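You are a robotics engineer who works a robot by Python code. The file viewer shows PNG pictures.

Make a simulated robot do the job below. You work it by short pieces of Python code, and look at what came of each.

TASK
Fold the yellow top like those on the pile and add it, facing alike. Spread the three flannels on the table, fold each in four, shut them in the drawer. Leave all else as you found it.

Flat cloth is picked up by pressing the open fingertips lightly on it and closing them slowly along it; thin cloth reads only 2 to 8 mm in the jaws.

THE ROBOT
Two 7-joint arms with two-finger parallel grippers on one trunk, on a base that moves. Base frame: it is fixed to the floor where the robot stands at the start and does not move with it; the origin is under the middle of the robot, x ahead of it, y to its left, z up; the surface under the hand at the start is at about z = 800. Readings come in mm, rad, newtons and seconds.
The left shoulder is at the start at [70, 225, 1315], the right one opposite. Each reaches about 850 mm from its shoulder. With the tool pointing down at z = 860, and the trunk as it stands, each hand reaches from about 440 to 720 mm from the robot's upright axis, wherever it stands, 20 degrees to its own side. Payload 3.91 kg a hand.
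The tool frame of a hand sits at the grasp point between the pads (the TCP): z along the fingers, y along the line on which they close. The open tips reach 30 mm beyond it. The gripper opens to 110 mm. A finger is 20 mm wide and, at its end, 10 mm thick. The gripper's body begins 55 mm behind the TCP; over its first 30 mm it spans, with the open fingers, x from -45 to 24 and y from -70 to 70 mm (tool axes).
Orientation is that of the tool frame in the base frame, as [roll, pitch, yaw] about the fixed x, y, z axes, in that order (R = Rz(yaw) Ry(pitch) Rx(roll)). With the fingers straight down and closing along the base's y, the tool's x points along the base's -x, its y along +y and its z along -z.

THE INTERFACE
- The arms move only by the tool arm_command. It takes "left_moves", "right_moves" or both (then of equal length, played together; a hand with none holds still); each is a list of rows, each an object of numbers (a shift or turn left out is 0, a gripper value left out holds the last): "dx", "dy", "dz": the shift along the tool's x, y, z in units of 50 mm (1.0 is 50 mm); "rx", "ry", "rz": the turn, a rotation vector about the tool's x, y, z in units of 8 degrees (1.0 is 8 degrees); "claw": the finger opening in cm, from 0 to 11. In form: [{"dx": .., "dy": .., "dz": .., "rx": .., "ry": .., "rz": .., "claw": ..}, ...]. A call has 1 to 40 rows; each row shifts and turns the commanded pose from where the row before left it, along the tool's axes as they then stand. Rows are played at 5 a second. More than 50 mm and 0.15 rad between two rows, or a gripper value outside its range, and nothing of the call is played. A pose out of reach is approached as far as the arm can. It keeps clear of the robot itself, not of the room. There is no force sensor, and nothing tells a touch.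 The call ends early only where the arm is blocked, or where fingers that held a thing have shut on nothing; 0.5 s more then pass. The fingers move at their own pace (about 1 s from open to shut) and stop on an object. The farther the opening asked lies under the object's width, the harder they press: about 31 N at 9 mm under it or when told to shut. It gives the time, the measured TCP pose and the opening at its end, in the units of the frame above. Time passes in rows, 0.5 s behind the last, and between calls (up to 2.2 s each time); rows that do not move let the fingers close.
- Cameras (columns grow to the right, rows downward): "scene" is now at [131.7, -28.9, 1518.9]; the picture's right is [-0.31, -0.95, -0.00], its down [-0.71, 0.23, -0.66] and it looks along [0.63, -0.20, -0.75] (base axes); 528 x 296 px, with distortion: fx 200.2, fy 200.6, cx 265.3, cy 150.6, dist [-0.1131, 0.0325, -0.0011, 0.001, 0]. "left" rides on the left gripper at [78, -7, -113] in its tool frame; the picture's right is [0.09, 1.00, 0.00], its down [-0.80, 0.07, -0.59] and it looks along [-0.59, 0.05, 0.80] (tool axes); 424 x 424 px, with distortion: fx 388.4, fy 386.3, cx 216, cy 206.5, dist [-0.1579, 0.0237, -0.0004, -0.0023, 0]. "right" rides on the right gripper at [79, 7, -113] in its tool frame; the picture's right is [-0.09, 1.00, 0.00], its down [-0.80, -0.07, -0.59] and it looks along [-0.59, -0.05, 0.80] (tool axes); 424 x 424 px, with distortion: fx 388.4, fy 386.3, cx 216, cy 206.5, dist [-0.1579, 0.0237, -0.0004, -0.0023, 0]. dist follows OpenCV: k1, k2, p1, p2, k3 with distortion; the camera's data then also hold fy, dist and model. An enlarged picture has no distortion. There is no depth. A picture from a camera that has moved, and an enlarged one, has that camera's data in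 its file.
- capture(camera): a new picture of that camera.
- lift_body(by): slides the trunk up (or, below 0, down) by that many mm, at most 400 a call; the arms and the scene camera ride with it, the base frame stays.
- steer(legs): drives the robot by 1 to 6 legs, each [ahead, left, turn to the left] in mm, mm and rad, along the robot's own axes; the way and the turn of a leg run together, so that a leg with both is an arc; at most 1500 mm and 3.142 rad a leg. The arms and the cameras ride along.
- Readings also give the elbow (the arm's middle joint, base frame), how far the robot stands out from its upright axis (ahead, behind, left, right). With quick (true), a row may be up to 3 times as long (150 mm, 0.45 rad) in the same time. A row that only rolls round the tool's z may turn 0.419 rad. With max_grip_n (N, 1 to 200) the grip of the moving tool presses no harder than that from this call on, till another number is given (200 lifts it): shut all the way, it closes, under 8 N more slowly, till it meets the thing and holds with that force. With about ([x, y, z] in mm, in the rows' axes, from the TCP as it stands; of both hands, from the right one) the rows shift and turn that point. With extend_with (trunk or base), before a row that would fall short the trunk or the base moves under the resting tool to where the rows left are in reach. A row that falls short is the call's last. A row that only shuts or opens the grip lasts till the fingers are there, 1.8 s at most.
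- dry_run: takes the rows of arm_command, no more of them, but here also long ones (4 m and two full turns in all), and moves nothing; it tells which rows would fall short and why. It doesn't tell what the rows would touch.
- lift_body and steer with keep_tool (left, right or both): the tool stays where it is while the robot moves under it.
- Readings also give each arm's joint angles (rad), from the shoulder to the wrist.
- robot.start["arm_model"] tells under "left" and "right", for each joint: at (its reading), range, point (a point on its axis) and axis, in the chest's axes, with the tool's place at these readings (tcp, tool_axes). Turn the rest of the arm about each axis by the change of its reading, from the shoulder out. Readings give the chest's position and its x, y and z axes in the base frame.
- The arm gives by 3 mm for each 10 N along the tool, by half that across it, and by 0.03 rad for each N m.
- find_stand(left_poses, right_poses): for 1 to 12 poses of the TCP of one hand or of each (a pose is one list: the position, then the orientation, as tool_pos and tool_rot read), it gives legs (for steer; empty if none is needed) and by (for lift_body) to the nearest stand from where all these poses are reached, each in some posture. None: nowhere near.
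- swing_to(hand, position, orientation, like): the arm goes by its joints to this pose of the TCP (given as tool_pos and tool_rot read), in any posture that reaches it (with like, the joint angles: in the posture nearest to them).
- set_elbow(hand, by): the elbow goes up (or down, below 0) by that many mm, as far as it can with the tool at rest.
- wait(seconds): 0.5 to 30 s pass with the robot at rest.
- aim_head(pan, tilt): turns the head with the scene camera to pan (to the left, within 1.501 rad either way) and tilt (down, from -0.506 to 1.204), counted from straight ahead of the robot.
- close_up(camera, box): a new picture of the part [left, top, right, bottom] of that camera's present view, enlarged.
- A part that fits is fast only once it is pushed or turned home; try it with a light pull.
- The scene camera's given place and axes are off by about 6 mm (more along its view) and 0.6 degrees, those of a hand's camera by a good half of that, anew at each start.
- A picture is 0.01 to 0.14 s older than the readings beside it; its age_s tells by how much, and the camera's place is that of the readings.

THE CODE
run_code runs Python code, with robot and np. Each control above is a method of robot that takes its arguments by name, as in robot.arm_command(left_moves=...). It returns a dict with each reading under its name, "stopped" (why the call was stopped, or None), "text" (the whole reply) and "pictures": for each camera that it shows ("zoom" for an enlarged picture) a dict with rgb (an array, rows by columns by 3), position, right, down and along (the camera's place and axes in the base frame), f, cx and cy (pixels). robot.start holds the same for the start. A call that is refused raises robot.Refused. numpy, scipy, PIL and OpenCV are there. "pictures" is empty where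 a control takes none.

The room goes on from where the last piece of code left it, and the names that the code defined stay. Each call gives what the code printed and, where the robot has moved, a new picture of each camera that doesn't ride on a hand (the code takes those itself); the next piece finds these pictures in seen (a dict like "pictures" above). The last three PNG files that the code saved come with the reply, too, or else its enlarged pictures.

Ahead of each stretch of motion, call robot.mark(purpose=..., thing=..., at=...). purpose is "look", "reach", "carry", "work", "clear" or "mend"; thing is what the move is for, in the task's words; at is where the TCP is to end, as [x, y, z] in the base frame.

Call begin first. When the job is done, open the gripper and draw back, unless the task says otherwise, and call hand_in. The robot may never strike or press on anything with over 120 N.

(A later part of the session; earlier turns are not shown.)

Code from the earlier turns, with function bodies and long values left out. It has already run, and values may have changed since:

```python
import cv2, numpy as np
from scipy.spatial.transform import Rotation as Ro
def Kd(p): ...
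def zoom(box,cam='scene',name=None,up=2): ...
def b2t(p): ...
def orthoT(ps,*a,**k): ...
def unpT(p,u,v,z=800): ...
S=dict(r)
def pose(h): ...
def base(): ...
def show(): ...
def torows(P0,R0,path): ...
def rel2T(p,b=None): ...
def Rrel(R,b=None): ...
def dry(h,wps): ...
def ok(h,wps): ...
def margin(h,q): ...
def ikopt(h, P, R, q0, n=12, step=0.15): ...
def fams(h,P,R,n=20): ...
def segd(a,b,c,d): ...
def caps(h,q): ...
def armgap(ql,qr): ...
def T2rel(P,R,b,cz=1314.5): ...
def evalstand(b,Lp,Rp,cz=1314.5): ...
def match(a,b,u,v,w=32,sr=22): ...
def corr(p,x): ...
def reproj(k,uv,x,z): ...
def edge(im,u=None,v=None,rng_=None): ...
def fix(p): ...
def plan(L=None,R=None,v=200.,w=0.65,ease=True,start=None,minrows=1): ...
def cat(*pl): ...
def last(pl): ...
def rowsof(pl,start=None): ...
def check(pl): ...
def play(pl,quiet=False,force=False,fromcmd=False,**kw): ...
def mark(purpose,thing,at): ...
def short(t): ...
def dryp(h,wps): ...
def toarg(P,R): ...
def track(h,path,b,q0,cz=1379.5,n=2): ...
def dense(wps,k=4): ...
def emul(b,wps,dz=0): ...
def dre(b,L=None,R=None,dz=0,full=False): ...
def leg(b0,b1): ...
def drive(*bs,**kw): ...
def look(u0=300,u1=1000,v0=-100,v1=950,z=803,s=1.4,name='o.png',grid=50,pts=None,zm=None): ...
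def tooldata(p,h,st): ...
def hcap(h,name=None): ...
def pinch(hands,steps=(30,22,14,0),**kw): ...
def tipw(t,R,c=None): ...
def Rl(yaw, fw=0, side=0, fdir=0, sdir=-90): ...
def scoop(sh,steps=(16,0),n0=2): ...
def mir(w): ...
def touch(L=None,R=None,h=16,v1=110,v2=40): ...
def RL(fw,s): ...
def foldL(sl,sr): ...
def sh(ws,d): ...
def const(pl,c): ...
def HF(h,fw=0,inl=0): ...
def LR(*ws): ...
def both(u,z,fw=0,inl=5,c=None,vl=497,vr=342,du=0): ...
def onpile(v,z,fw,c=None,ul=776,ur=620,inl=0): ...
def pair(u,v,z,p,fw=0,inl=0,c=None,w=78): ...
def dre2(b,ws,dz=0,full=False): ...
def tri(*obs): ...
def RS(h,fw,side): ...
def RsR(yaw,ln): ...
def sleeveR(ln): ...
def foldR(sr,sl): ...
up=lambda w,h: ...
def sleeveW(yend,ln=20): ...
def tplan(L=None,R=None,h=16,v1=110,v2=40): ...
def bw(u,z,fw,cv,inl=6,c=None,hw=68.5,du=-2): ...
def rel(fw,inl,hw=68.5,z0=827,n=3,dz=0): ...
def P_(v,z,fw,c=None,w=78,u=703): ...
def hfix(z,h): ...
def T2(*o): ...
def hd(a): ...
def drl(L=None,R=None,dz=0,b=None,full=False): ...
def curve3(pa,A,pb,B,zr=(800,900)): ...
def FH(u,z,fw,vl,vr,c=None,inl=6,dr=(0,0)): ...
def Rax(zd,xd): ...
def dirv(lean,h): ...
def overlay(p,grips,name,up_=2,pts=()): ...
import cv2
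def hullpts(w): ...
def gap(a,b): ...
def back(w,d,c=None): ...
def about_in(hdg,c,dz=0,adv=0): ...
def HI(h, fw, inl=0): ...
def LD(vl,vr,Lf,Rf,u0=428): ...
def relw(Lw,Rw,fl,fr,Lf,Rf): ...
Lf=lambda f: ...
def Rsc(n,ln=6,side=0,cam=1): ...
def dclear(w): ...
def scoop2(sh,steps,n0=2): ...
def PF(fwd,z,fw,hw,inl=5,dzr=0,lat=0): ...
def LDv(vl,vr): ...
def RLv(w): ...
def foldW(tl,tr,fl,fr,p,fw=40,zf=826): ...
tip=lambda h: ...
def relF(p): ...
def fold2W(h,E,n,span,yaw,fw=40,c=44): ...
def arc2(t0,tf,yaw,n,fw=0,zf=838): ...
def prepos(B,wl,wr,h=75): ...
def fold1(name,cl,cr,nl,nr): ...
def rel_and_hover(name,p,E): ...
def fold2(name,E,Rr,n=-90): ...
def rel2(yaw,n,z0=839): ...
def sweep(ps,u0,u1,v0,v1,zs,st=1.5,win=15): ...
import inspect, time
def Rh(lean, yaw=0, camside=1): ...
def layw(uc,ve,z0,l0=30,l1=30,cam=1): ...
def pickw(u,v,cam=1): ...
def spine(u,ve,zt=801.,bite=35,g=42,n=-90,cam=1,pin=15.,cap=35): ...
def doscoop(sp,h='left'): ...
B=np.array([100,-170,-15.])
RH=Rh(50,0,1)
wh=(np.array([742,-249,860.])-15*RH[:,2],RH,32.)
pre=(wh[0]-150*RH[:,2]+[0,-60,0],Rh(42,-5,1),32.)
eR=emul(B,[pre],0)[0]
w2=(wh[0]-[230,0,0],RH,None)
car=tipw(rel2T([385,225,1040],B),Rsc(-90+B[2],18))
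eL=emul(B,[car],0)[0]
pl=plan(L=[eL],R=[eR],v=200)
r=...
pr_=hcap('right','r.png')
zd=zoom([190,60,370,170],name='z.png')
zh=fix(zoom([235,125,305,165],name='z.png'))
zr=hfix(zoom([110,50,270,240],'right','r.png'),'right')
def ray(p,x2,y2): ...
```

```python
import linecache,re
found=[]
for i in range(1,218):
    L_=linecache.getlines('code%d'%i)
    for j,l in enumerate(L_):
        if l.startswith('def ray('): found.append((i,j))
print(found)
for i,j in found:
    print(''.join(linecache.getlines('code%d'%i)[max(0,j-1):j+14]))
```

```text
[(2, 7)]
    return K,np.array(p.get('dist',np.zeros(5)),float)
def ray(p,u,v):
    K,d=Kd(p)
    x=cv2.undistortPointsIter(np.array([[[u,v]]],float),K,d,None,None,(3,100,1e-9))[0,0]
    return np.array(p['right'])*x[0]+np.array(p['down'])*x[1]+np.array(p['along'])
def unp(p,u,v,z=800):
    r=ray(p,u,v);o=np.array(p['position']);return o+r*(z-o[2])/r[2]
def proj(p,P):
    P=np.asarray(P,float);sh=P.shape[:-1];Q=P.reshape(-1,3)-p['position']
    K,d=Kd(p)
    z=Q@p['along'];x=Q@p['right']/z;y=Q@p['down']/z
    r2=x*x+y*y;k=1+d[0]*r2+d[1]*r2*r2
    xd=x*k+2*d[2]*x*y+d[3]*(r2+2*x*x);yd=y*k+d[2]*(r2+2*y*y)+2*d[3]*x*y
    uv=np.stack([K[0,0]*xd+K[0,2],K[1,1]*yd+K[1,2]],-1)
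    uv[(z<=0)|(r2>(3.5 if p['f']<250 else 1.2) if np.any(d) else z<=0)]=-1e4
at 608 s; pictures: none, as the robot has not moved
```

```python
def ray(p,u,v):
    K,d=Kd(p)
    x=cv2.undistortPointsIter(np.array([[[u,v]]],float),K,d,None,None,(3,100,1e-9))[0,0]
    return np.array(p['right'])*x[0]+np.array(p['down'])*x[1]+np.array(p['along'])
print('root R',T2((zh,672,203),(zr,277,163)))
print('root L',T2((zh,282,235),(zr,397,696)))
print('bend R',T2((zh,667,277),(zr,394,200)))
print('bend L',T2((zh,303,303),(zr,492,714)))
print('label BR',T2((zh,758,106),(zr,59,101)))
print('label TR',T2((zh,767,39),(pr_,146,167)))
def onu(p,x2,y2,u):
    a=np.array(unpT(p,x2/2,y2/2,800));b=np.array(unpT(p,x2/2,y2/2,900));return a+(b-a)*(u-a[0])/(b[0]-a[0])
for nm,(x,y) in dict(FL=(183,367),FR=(713,323),BL=(194,136),BR=(638,108)).items(): print(nm,unpT(fix(zd),x/2,y/2,949))
for nm,(x,y) in dict(FL=(216,488),FR=(683,448)).items(): print(nm,unpT(fix(zd),x/2,y/2,804))
for z in (856,860,864):
    print(z,'hand',unpT(zr,422/2,300/2,z),unpT(zr,487/2,650/2,z),'head',unpT(zh,350/2,311/2,z),unpT(zh,620/2,290/2,z))
print('bottom edge',unpT(zr,469/2,0,804),unpT(zr,595/2,846/2,804))
```

```text
root R (array([ 768.5, -306.5,  866.2]), [0.8, 0.8])
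root L (array([ 772.6, -192.5,  862.5]), [1.6, 1.6])
bend R (array([ 744. , -301.5,  862.9]), [0.6, 0.6])
bend L (array([ 746.8, -196.3,  861. ]), [0.3, 0.3])
label BR (array([ 768.6, -328.1,  904.9]), [0.4, 0.4])
label TR (array([ 769.9, -328.5,  931.1]), [0.6, 0.6])
FL [787.6 -42.1 949. ]
FR [ 790.9 -458.4  949. ]
BL [1079.9  -39.5  949. ]
BR [1079.4 -460.4  949. ]
FL [777.9 -41.4 804. ]
FR [ 778.6 -458.6  804. ]
856 hand [ 750.6 -281.   856. ] [ 750.9 -207.6  856. ] head [ 745.9 -209.5  856. ] [ 745.3 -288.   856. ]
860 hand [ 745.9 -283.1  860. ] [ 746.2 -211.2  860. ] head [ 742.8 -209.4  860. ] [ 742.2 -287.4  860. ]
864 hand [ 741.3 -285.2  864. ] [ 741.6 -214.9  864. ] head [ 739.8 -209.2  864. ] [ 739.2 -286.8  864. ]
bottom edge [ 780.8 -318.6  804. ] [ 783.3 -107.7  804. ]
at 608 s; pictures: none, as the robot has not moved
```

```python
bar=np.array([742,-249,863.5]);wh=(bar-17*RH[:,2],RH,30.)
car2=tipw([560,-10,1110],Rsc(-97,20))
mid=(0.5*(pose('left')[0]+car2[0]),Rsc(-100,19),None)
pl=plan(L=[mid,car2],R=[back(wh,85),back(wh,38)],v=150)
print(short(check(pl)),min(gap((a[0],a[1],8),(b[0],b[1],32)) for a,b in zip(pl['left'],pl['right'])))
print(drl(L=[car2]*3,R=[back(wh,38),wh,(wh[0]-[240,0,0],RH,None)]),gap((car2[0],car2[1],8),(wh[0]-[200,0,0],RH,30)))
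mark('reach','drawer handle',wh[0])
r=play(pl)
pr2=hcap('right','r.png')
```

```text
ok 129.84606885910557
ok (of 19) 222.34438794791976
t 609.8 stopped None base(T) [ 102.9 -177.5  -14.3] chest z 1339.9 out [640.0, 260.0, 590.0, 280.0]
  left P [ 560.9    0.6 1138.5] z-axis [-0.05, -0.34, -0.94] open 7.8 q [1.8, 1.4, -1.64, 2.09, -1.43, 0.35, -0.71] elb [ 364.1  290.2 1355. ]
  right P [ 699.7 -248.1  898.7] z-axis [0.77, 0.0, -0.64] open 29.2 q [0.3, -0.12, -0.75, 1.21, 0.39, -0.69, -1.39] elb [ 225.2 -389.7 1061. ]
  err {'left': array([-0.3,  0.4,  0.3]), 'right': array([-0.1,  0.9, -0.2])} rows 6
at 611 s; pictures: scene, r.png
```

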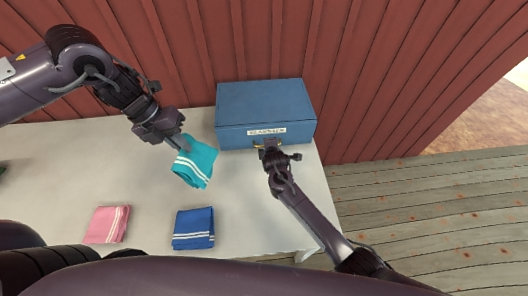

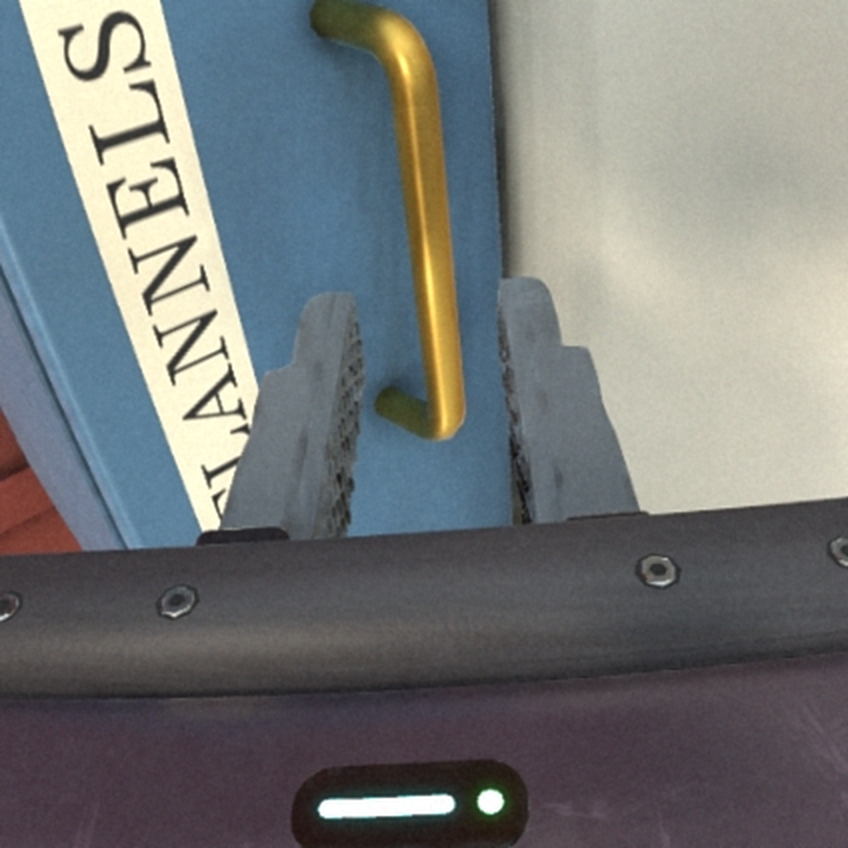

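```python
print('root R',T2((pr2,325,17),(zr,277,163)),T2((pr2,325,17),(zh,672,203)))
print('root L',T2((pr2,387,402),(zr,397,696)))
print('bend R',T2((pr2,403,47),(zr,394,200)),T2((pr2,403,47),(zh,667,277)))
print('bend L',T2((pr2,445,421),(zr,492,714)))
P,R_=pose('right')
for z in (858,861,864,867):
    a=np.array(unpT(pr2,418/2,130/2,z));b=np.array(unpT(pr2,441/2,350/2,z));m=a+(b-a)*(-249-a[1])/(b[1]-a[1])
    print(z,a,b,R_.T@(m-P))
```

```text
root R (array([ 785. , -302.1,  854.6]), [0.1, 0.1]) (array([ 767.2, -305.4,  866.1]), [0.7, 0.7])
root L (array([ 784. , -184.3,  855.2]), [0.8, 0.8])
bend R (array([ 761.8, -295.3,  848.7]), [0.2, 0.2]) (array([ 741.1, -300.3,  865. ]), [0.6, 0.6])
bend L (array([ 761.8, -183.7,  848.5]), [0.1, 0.1])
858 [ 747.6 -279.6  858. ] [ 747.6 -220.4  858. ] [ 1.   0.5 62.8]
861 [ 743.6 -281.   861. ] [ 743.7 -223.4  861. ] [ 1.   0.8 57.9]
864 [ 739.7 -282.4  864. ] [ 739.7 -226.5  864. ] [ 1.   1.  52.9]
867 [ 735.8 -283.8  867. ] [ 735.8 -229.6  867. ] [ 1.   1.2 48. ]
at 611 s; pictures: none, as the robot has not moved
```

```python
bar=np.array([743,-249,861.8]);wh=(bar-16*RH[:,2],RH,30.)
mark('reach','drawer handle',wh[0])
a=plan(R=[wh],v=80)
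r=play(cat(a,{'right':[(wh[0],RH,0.)]}))
print('open',S['right_opening'] if 'right_opening' in S else [k for k in S if 'right' in k])
pr3=hcap('right','r.png')
```

```text
t 612.9 stopped None base(T) [ 102.9 -177.5  -14.3] chest z 1339.2 out [660.0, 260.0, 590.0, 280.0]
  left P [ 561.1    0.7 1138.4] z-axis [-0.05, -0.34, -0.94] open 7.8 q [1.81, 1.4, -1.64, 2.09, -1.43, 0.35, -0.71] elb [ 364.1  290.2 1354. ]
  right P [ 730.4 -249.1  872.2] z-axis [0.76, -0.01, -0.65] open 10.5 q [0.45, -0.14, -0.82, 0.96, 0.3, -0.61, -1.2] elb [ 264.9 -393.2 1079. ]
  err {'right': array([-0.4, -0.1,  0.1])} rows 6
open 10.5
at 613 s; pictures: scene, r.png
```

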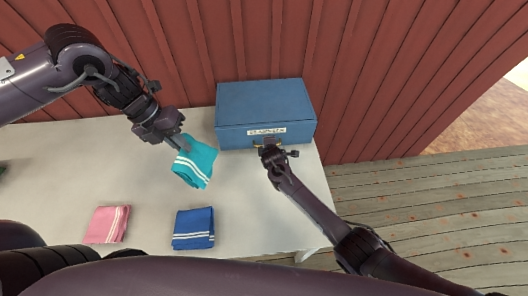

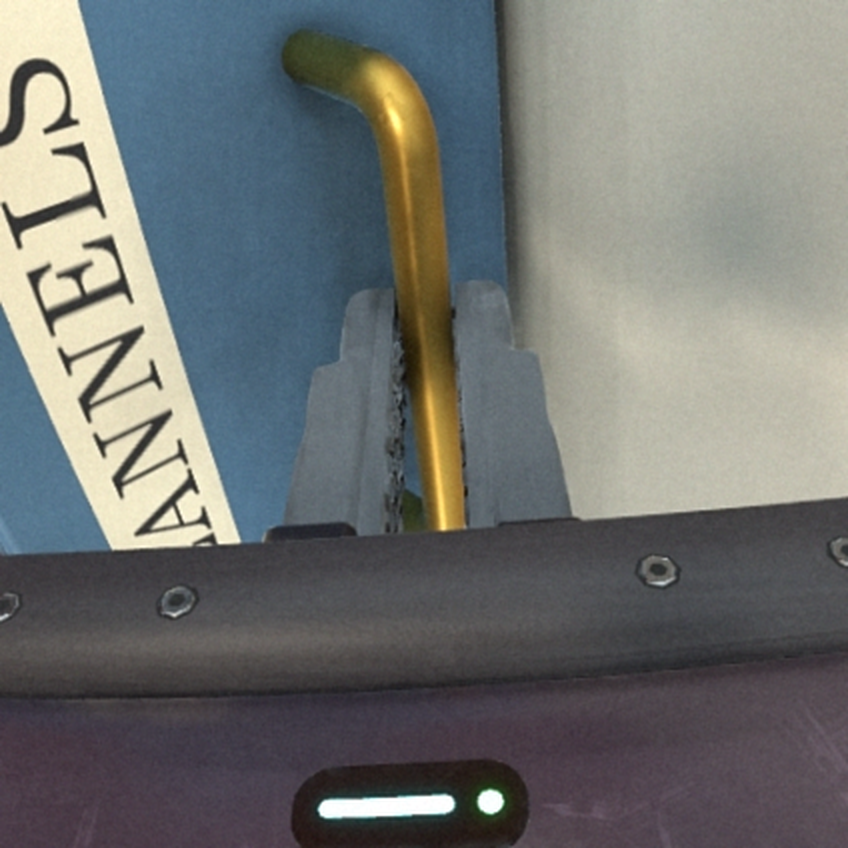

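```python
w2=(wh[0]-[165,0,0],RH,None)
mark('work','drawer',w2[0])
r=play(plan(R=[w2],v=90))
pr4=hcap('right','r.png')
zd2=fix(zoom([190,65,350,195],name='z.png'))
```

```text
t 615.4 stopped None base(T) [ 102.9 -177.5  -14.3] chest z 1339.3 out [500.0, 260.0, 590.0, 330.0]
  left P [ 561.     0.6 1138.5] z-axis [-0.05, -0.34, -0.94] open 7.8 q [1.8, 1.4, -1.64, 2.08, -1.43, 0.35, -0.71] elb [ 364.3  289.2 1355. ]
  right P [ 566.9 -249.3  872.3] z-axis [0.76, 0.0, -0.64] open 10.5 q [0.08, 0.18, -1.03, 1.58, 0.61, -0.72, -1.32] elb [ 139.4 -455.7 1043. ]
  err {'right': array([ 1.1, -0.3,  0.2])} rows 11
at 616 s; pictures: scene, r.png, z.png
```

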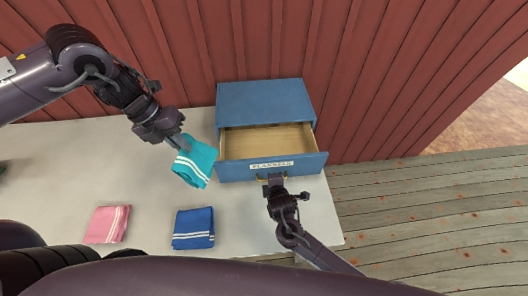

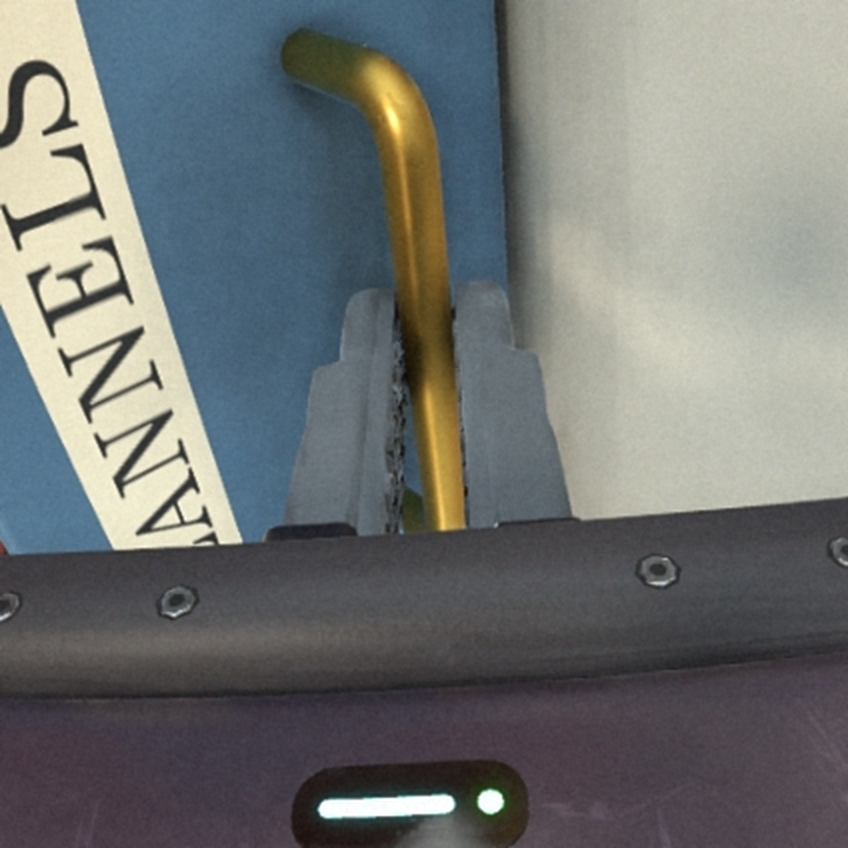

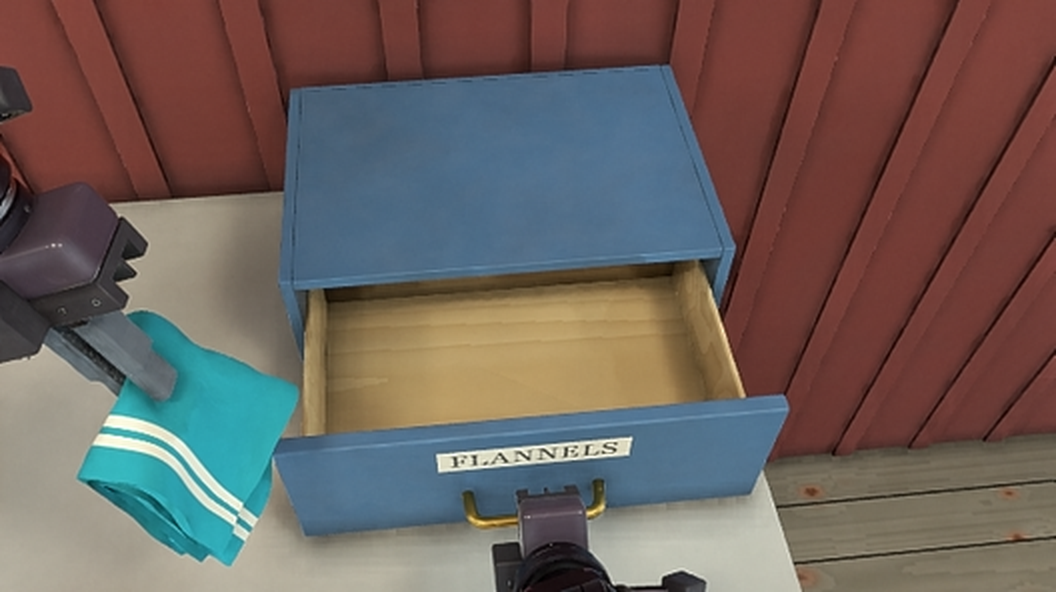

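```python
z4=fix(zoom([212,112,272,168],name='z1.png'));z5=fix(zoom([275,112,335,168],name='z2.png'))
for z in (815,822,830,840):
    print(z,[np.round(unpT(zd2,x/2,y/2,z)[:2]).tolist() for x,y in [(326,435),(328,302),(673,275),(705,402)]])
for z in (890,900,910,920,930):
    print(z,[np.round(unpT(zd2,x/2,y/2,z)[:2]).tolist() for x,y in [(303,437),(310,291),(700,262),(747,397)]])
for nm,(x,y) in dict(FL=(280,281),FR=(736,246),BL=(290,88),BR=(669,65),PL=(273,440),PR=(786,395)).items(): print(nm,unpT(zd2,x/2,y/2,949))
```

```text
815 [[714.0, -61.0], [887.0, -61.0], [887.0, -442.0], [714.0, -437.0]]
822 [[709.0, -63.0], [880.0, -62.0], [880.0, -439.0], [709.0, -434.0]]
830 [[704.0, -64.0], [873.0, -64.0], [873.0, -437.0], [704.0, -431.0]]
840 [[697.0, -66.0], [864.0, -66.0], [864.0, -433.0], [697.0, -428.0]]
890 [[663.0, -55.0], [834.0, -56.0], [833.0, -446.0], [665.0, -449.0]]
900 [[657.0, -57.0], [825.0, -58.0], [824.0, -442.0], [658.0, -445.0]]
910 [[650.0, -59.0], [816.0, -60.0], [814.0, -438.0], [651.0, -441.0]]
920 [[643.0, -61.0], [806.0, -63.0], [805.0, -434.0], [644.0, -437.0]]
930 [[636.0, -63.0], [797.0, -65.0], [796.0, -430.0], [638.0, -433.0]]
FL [794.2 -41.2 949. ]
FR [ 794.4 -460.4  949. ]
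BL [1080.9  -39.4  949. ]
BR [1079.1 -458.5  949. ]
PL [623.3 -43.3 949. ]
PR [ 623.5 -457.3  949. ]
at 616 s; pictures: z1.png, z2.png
```

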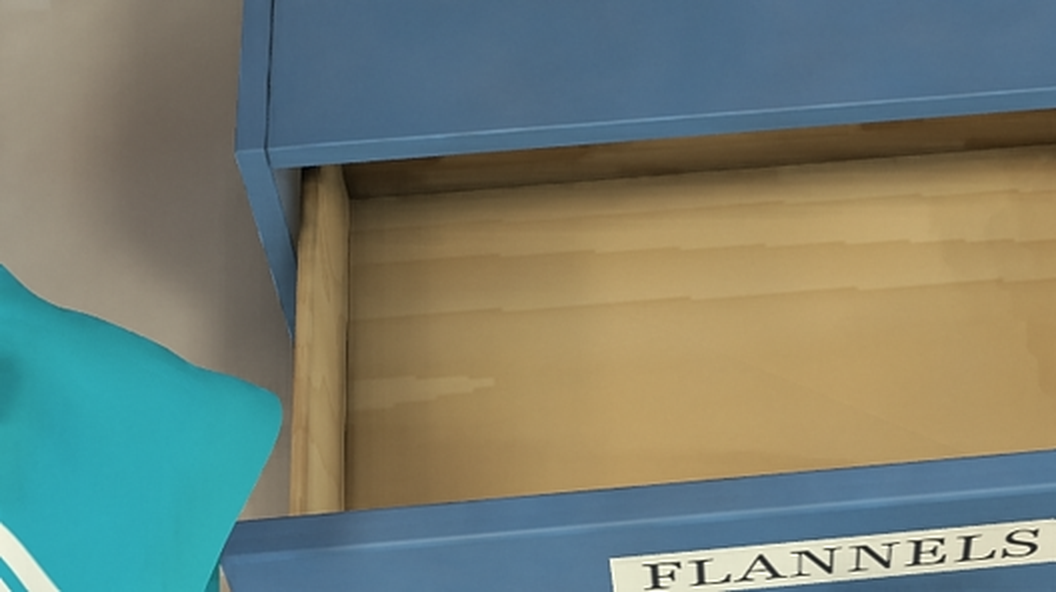

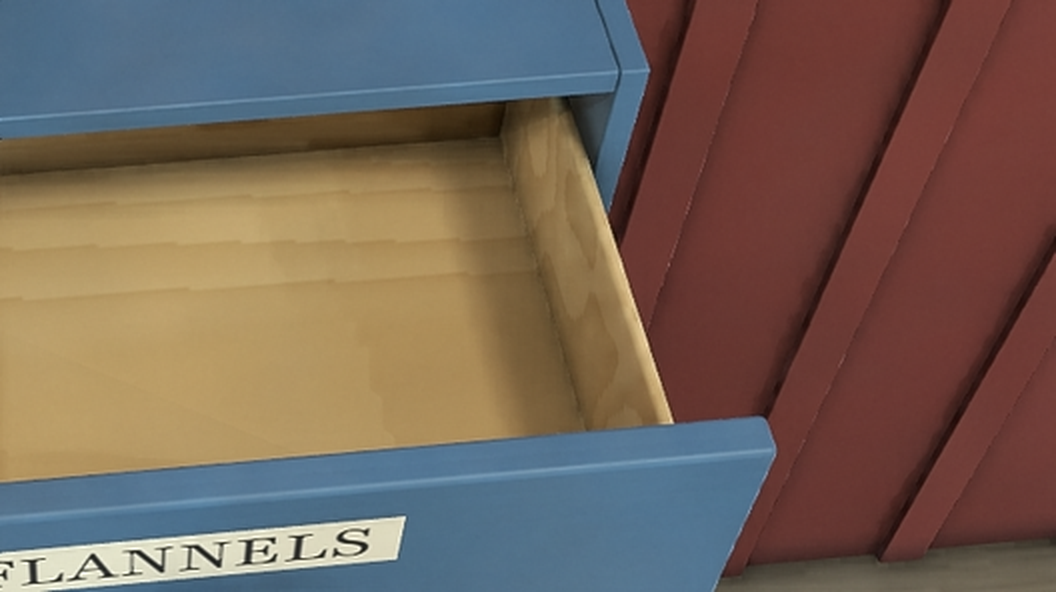

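```python
w2=(wh[0]-[205,0,0],RH,None)
mark('work','drawer',w2[0])
r=play(plan(R=[w2],v=50))
pr5=hcap('right','r.png')
zd3=fix(zoom([190,65,350,205],name='z.png'))
print(drl(L=[tipw([660,-200,1105],Rsc(-90,25))]+layw(690,-420,822)))
print(drl(L=pickw(440,100)+[tipw([600,-20,1105],Rsc(-90,20))]+layw(690,-280,822,20,3)))
print(drl(L=pickw(475,430)+[tipw([600,-20,1105],Rsc(-90,20))]+layw(690,-400,850,25,25)))
```

```text
t 617.4 stopped None base(T) [ 102.9 -177.5  -14.3] chest z 1339.2 out [500.0, 260.0, 590.0, 350.0]
  left P [ 562.1    0.7 1137.9] z-axis [-0.05, -0.34, -0.94] open 7.8 q [1.8, 1.4, -1.64, 2.08, -1.43, 0.35, -0.71] elb [ 364.3  289.2 1355. ]
  right P [ 527.2 -249.3  872.1] z-axis [0.77, 0.0, -0.63] open 10.5 q [0.01, 0.24, -1.09, 1.68, 0.71, -0.69, -1.36] elb [ 112.8 -469.7 1044. ]
  err {'right': array([ 1.5, -0.3,  0. ])} rows 6
ok (of 31)
ok (of 27)
r1 joint 3, 5 at its end/31.0 (of 38)
at 618 s; pictures: scene, r.png, z.png
```

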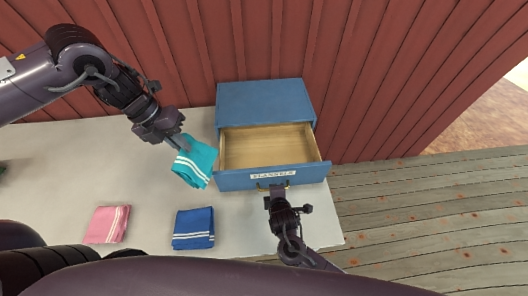

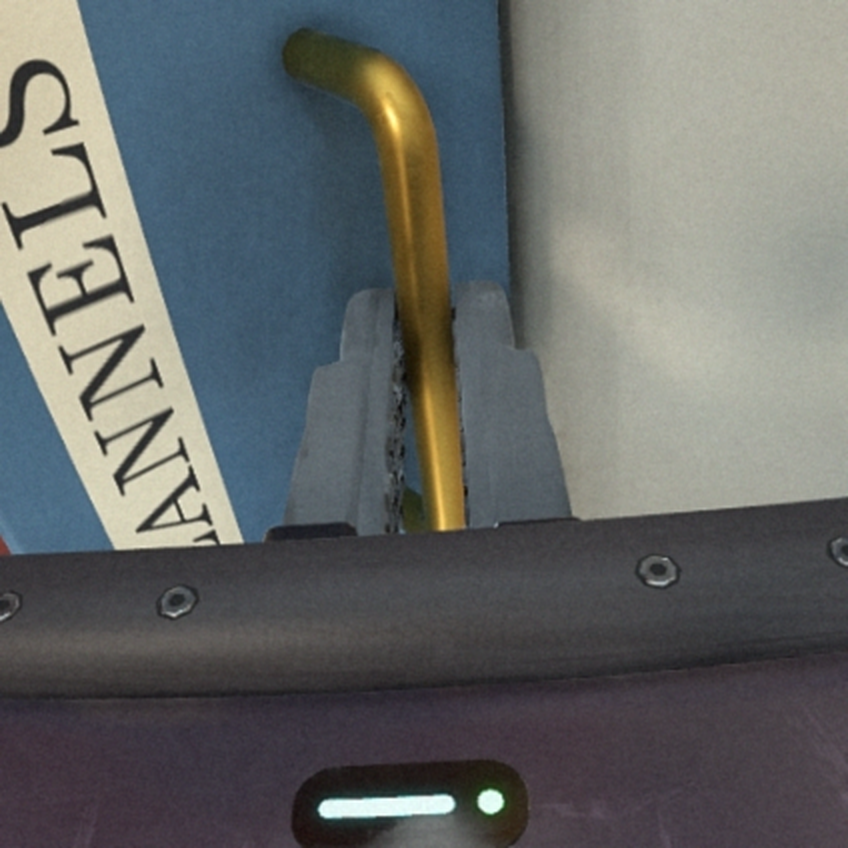

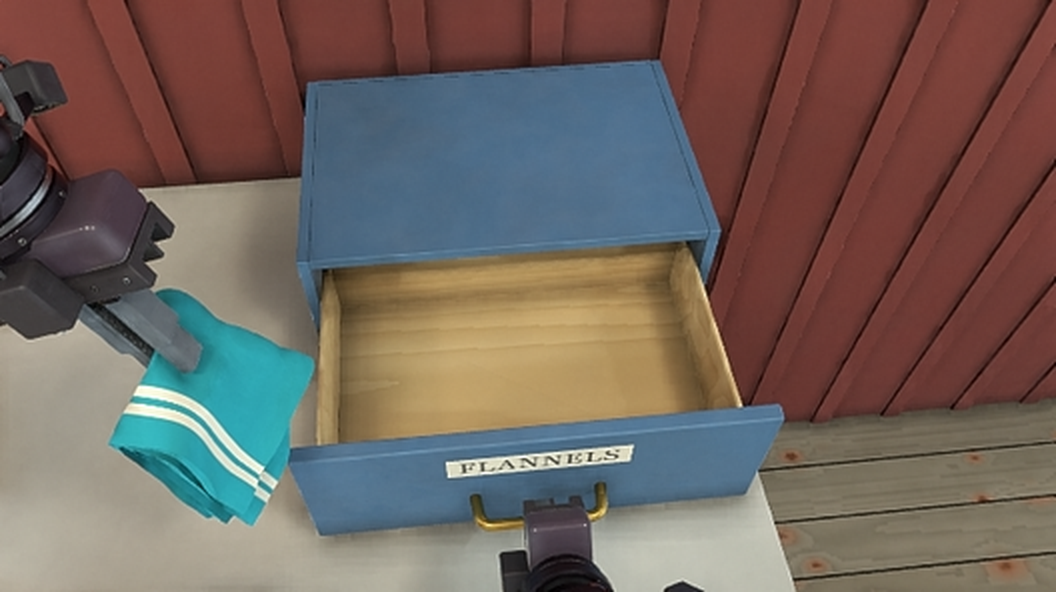

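```python
def Rd(ln,fw=3): return Ro.from_rotvec(np.array([0,-1.,0])*np.radians(fw)).as_matrix()@Rsc(-90,ln)
print(Rd(0)[:,2])
def dcl(w,zf=822,d=204):
    A=hullpts(w);o={}
    for nm,lo,hi in [('cab',[791,-460,801],[1080,-40,950]),('front',[774-d,-460,801],[790-d,-40,950]),('sideL',[780-d,-63,801],[800,-54,908]),('sideR',[780-d,-446,801],[800,-437,908]),('floor',[780-d,-446,801],[850,-54,zf])]:
        o[nm]=round(float(np.linalg.norm(np.maximum(0,np.maximum(np.array(lo)-A,A-np.array(hi))),axis=1).min()),1)
    return o
wl=[tipw([655,-130,1112],Rd(24),8.),tipw([675,-290,1075],Rd(28),8.),tipw([675,-385,1020],Rd(30),8.),tipw([675,-400,990],Rd(30),8.)]
wl=[(a,b,None) for a,b,c in wl]
pl=plan(L=wl,v=170)
rr=(pose('right')[0],pose('right')[1],10)
print(short(check(pl)),min(gap((a[0],a[1],8),rr) for a in pl['left']))
for w in [tipw([675,-268,845],Rd(30),8),tipw([675,-262,848],Rd(30),44),tipw([675,-140,845],Rd(5),44)]: print(dcl(w),gap(w,rr))
mark('carry','teal flannel',tipw([675,-268,845],Rd(30))[0])
r=play(pl)
pl_=hcap('left','l.png')
zd4=fix(zoom([205,95,345,195],name='z.png'))
```

```text
[ 0.1  0.  -1. ]
ok 120.65294964409779
{'cab': 20.9, 'front': 33.4, 'sideL': 74.9, 'sideR': 156.9, 'floor': 15.5} 83.76844276575744
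{'cab': 20.9, 'front': 33.6, 'sideL': 71.1, 'sideR': 147.3, 'floor': 9.5} 85.60243184396566
{'cab': 28.3, 'front': 38.4, 'sideL': 13.1, 'sideR': 236.0, 'floor': 19.7} 94.9146547727146
t 621.4 stopped None base(T) [ 102.9 -177.5  -14.3] chest z 1339.3 out [680.0, 260.0, 340.0, 350.0]
  left P [ 674.  -385.7 1017.7] z-axis [0.05, -0.5, -0.86] open 7.8 q [1.47, 0.22, -1.72, 1.15, -0.87, 0.12, -0.38] elb [ 523.2   -4.5 1306. ]
  right P [ 527.1 -249.4  872.1] z-axis [0.77, 0.0, -0.63] open 10.5 q [-0.0, 0.23, -1.08, 1.68, 0.72, -0.68, -1.38] elb [ 110.7 -465.1 1044. ]
  err {'left': array([ 0.3, -0.7,  1.8])} rows 15
at 622 s; pictures: scene, l.png, z.png
```

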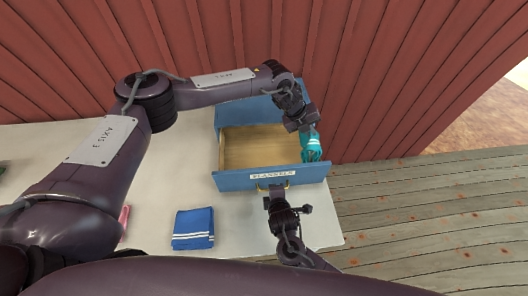

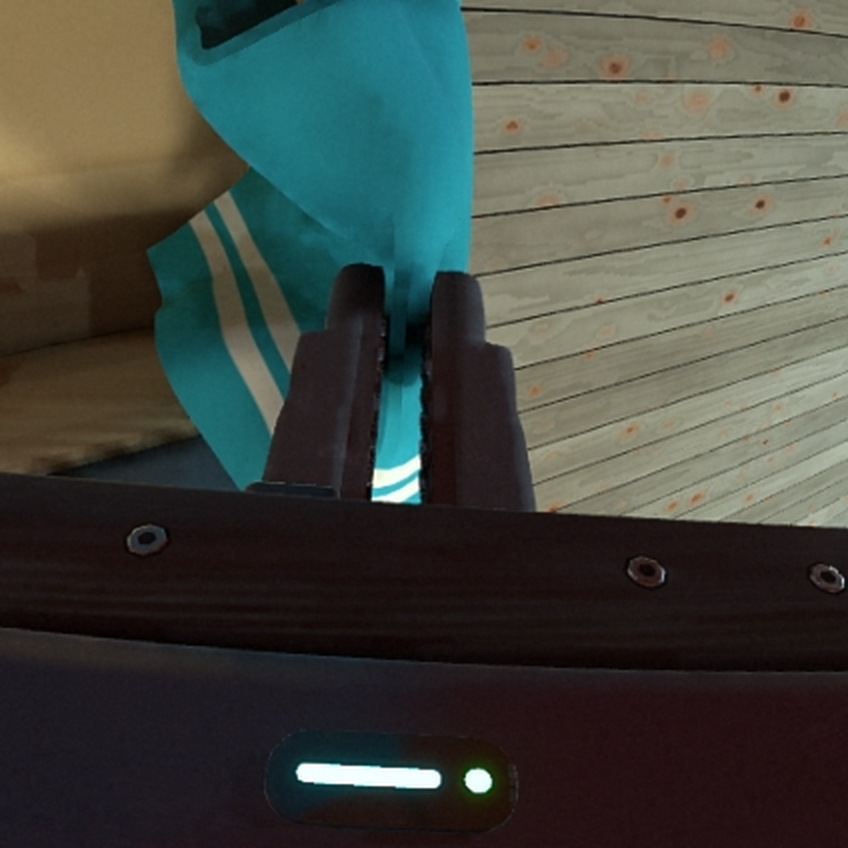

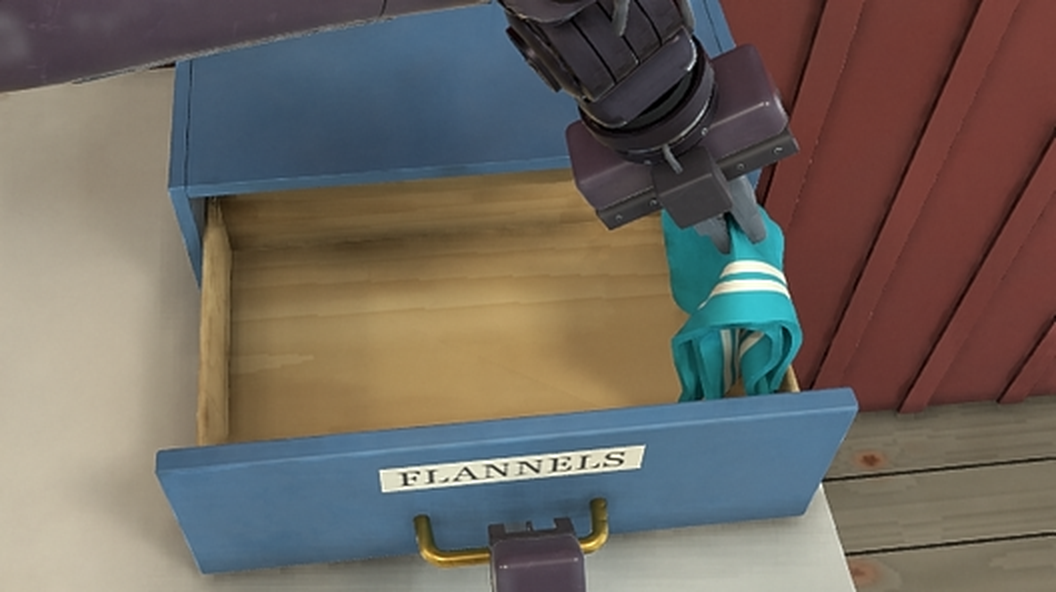

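```python
zl=hfix(zoom([0,0,212,250],'left','l.png'),'left')
zh=fix(zoom([280,125,335,170],name='z.png'))
print(b2t(pl_['position']))
for z in (815,822,830,840): print(z,unpT(pl_,20/2,232/2,z),unpT(pl_,200/2,195/2,z))
P=tip('left')
for z in (850,860,870,880,890,900): 
    c=np.array(unpT(pl_,147/2,249/2,z));print(z,c,np.linalg.norm(c-P))
for z in (890,900,910,920): print(z,unpT(pl_,5/2,357/2,z),unpT(pl_,155/2,325/2,z),'| top',unpT(pl_,50/2,475/2,z),unpT(pl_,195/2,436/2,z))
```

```text
[ 745.8 -327.4 1118.8]
815 [ 641.9 -334.6  815. ] [ 645.9 -404.5  815. ]
822 [ 644.3 -334.4  822. ] [ 648.3 -402.7  822. ]
830 [ 647.  -334.2  830. ] [ 650.9 -400.7  830. ]
840 [ 650.4 -334.   840. ] [ 654.2 -398.1  840. ]
850 [ 640.4 -374.7  850. ] 148.34185740959632
860 [ 644.3 -373.   860. ] 138.21992406154354
870 [ 648.3 -371.2  870. ] 128.22305905699582
880 [ 652.2 -369.5  880. ] 118.38295087889111
890 [ 656.1 -367.7  890. ] 108.74216276200866
900 [ 660.  -365.9  900. ] 99.35873179559783
890 [ 629.9 -320.8  890. ] [ 630.3 -367.   890. ] | top [ 583.5 -324.7  890. ] [ 584.2 -375.   890. ]
900 [ 635.  -321.1  900. ] [ 635.3 -365.2  900. ] | top [ 590.6 -324.8  900. ] [ 591.3 -372.9  900. ]
910 [ 640.  -321.4  910. ] [ 640.4 -363.5  910. ] | top [ 597.7 -324.9  910. ] [ 598.4 -370.9  910. ]
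920 [ 645.1 -321.7  920. ] [ 645.4 -361.8  920. ] | top [ 604.8 -325.1  920. ] [ 605.4 -368.8  920. ]
at 622 s; pictures: l.png, z.png
```

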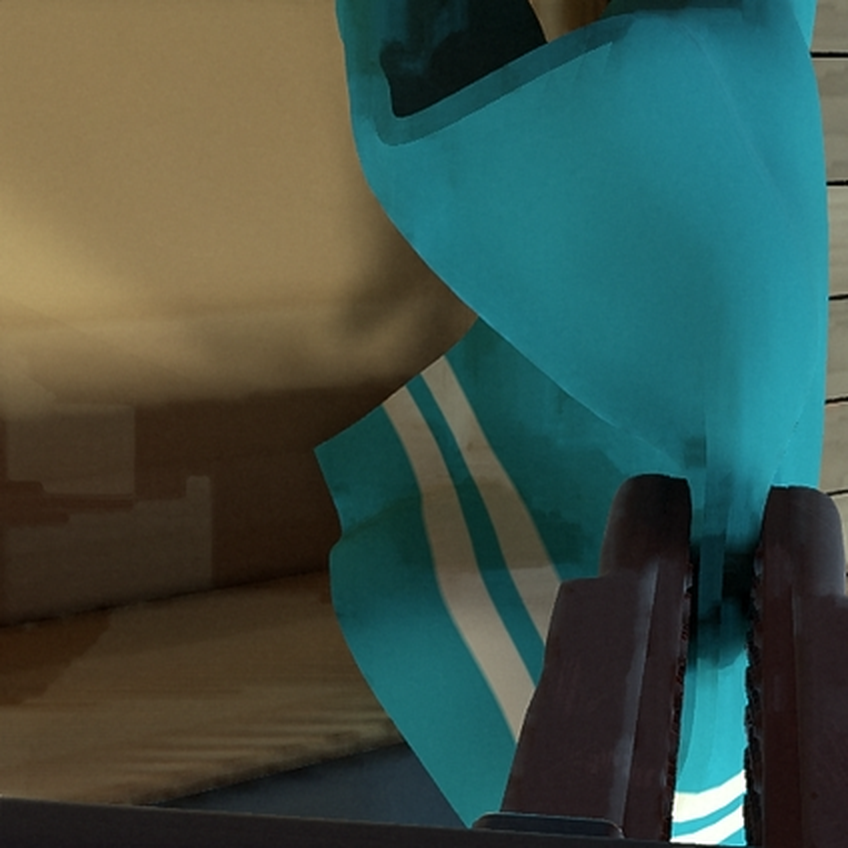

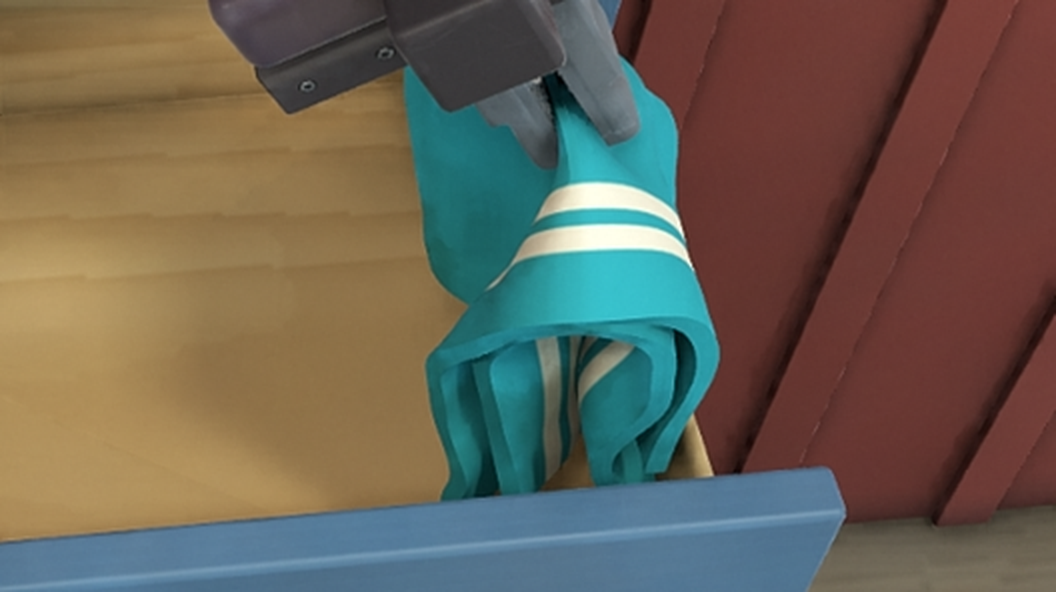

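```python
wl=[tipw([677,-420,977],Rd(32)),tipw([677,-410,961],Rd(34)),tipw([677,-368,944],Rd(36)),tipw([677,-323,911],Rd(38)),tipw([677,-283,871],Rd(38)),tipw([677,-255,846],Rd(38))]
pl=plan(L=wl,v=100)
print(dcl((wl[-1][0],wl[-1][1],8)),min(gap((a[0],a[1],8),rr) for a in pl['left']))
r=play(pl)
pl_=hcap('left','l.png')
zd4=fix(zoom([235,115,335,185],name='z.png'))
```

```text
{'cab': 18.3, 'front': 35.6, 'sideL': 43.9, 'sideR': 171.0, 'floor': 14.9} 88.87236491778587
t 625.5 stopped None base(T) [ 102.9 -177.5  -14.3] chest z 1339.3 out [650.0, 260.0, 450.0, 350.0]
  left P [ 676.2 -236.3  868.6] z-axis [0.04, -0.62, -0.79] open 7.4 q [1.15, 0.58, -1.78, 1.2, -0.5, 0.23, -0.71] elb [ 492.4  107.5 1229. ]
  right P [ 527.1 -249.4  872.1] z-axis [0.77, 0.0, -0.63] open 10.5 q [-0.0, 0.24, -1.08, 1.68, 0.71, -0.68, -1.38] elb [ 110.  -466.3 1044. ]
  err {'left': array([ 0.5,  0.2, -1. ])} rows 14
at 628 s; pictures: scene, l.png, z.png
```

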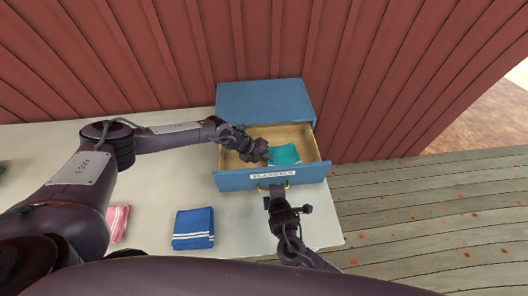

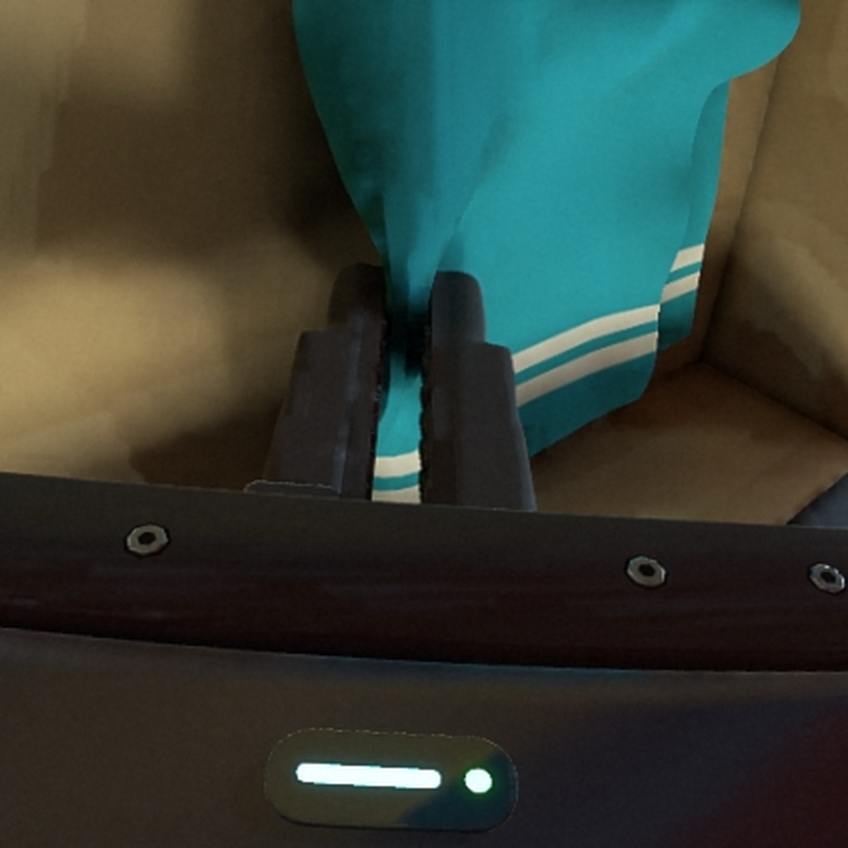

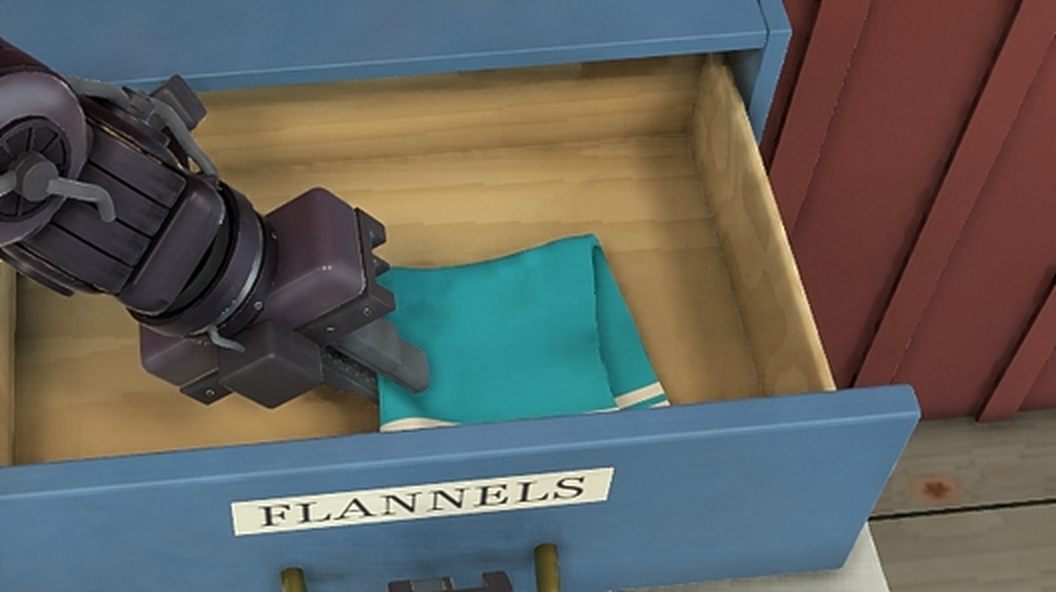

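```python
zl=hfix(zoom([230,0,424,270],'left','l.png'),'left')
orthoT([pl_],570,780,-450,-180,z=838,s=3.5,grid=25,name='o.png')
print(unpT(pl_,700/2,362/2,822))
```

```text
[ 596.1 -426.7  822. ]
at 631 s; pictures: l.png, o.png
```

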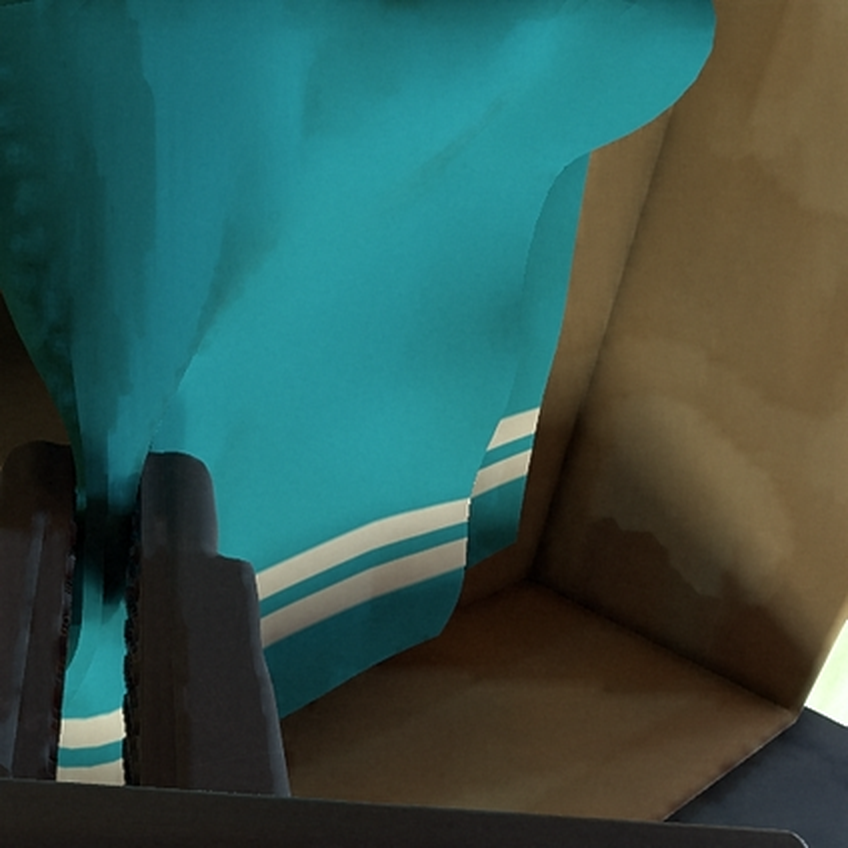

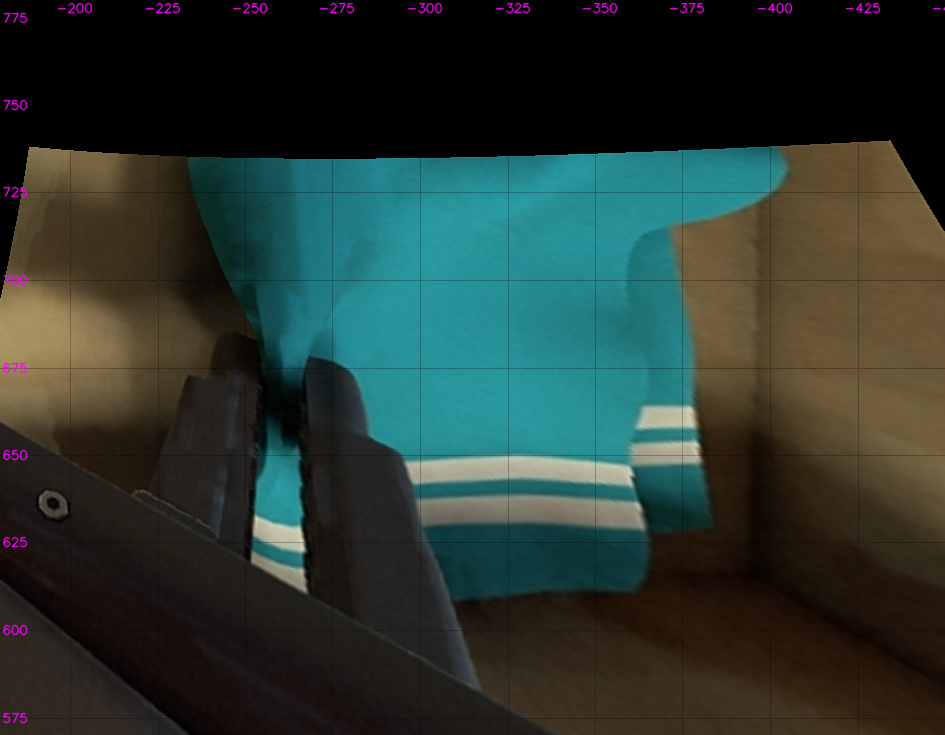

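```python
ps=look(330,560,-70,170,z=814,s=4,grid=25,zm=70)
```

```text
at 633 s; pictures: o.png
```

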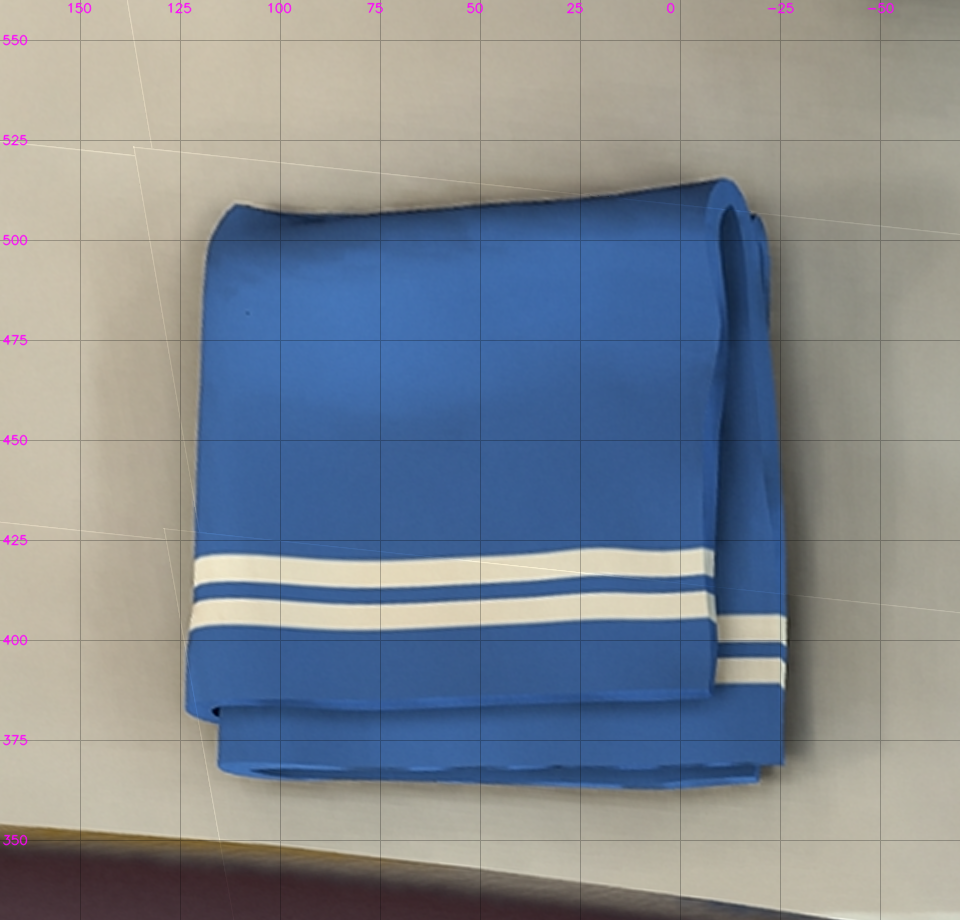

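```python
spb=spine(440,120.)
t0=tip('left')
rel=plan(L=[tipw(t0+[0,2,3],Rd(38),22.),tipw(t0+[0,6,8],Rd(37),42.)],v=40,ease=False,minrows=3)
go=plan(L=[tipw([677,-222,885],Rd(34),42.),tipw([668,-175,975],Rd(26),42.),tipw([580,-40,1005],Rsc(-90,18),42.),tipw([465,85,925],Rsc(-90,16),42.),up(spb[0],35)],v=210,start=last(rel))
pl=cat(rel,{'left':rel['left'][-1:]},go)
def mincl(pl):
    o={}
    for w in pl['left']:
        for k,v_ in dcl((w[0],w[1],max(8,w[2])),819).items(): o[k]=min(o.get(k,999),v_)
    o['right']=round(min(gap((a[0],a[1],max(8,a[2])),rr) for a in pl['left']),1)
    return o
print(mincl(pl),short(check(pl)))
n=len(rel['left'])+1+4
mark('clear','teal flannel',pl['left'][n-1][0])
```

```text
{'cab': 17.9, 'front': 35.9, 'sideL': 42.7, 'sideR': 163.3, 'floor': 14.9, 'right': np.float64(90.4)} ok
at 633 s; pictures: scene
```

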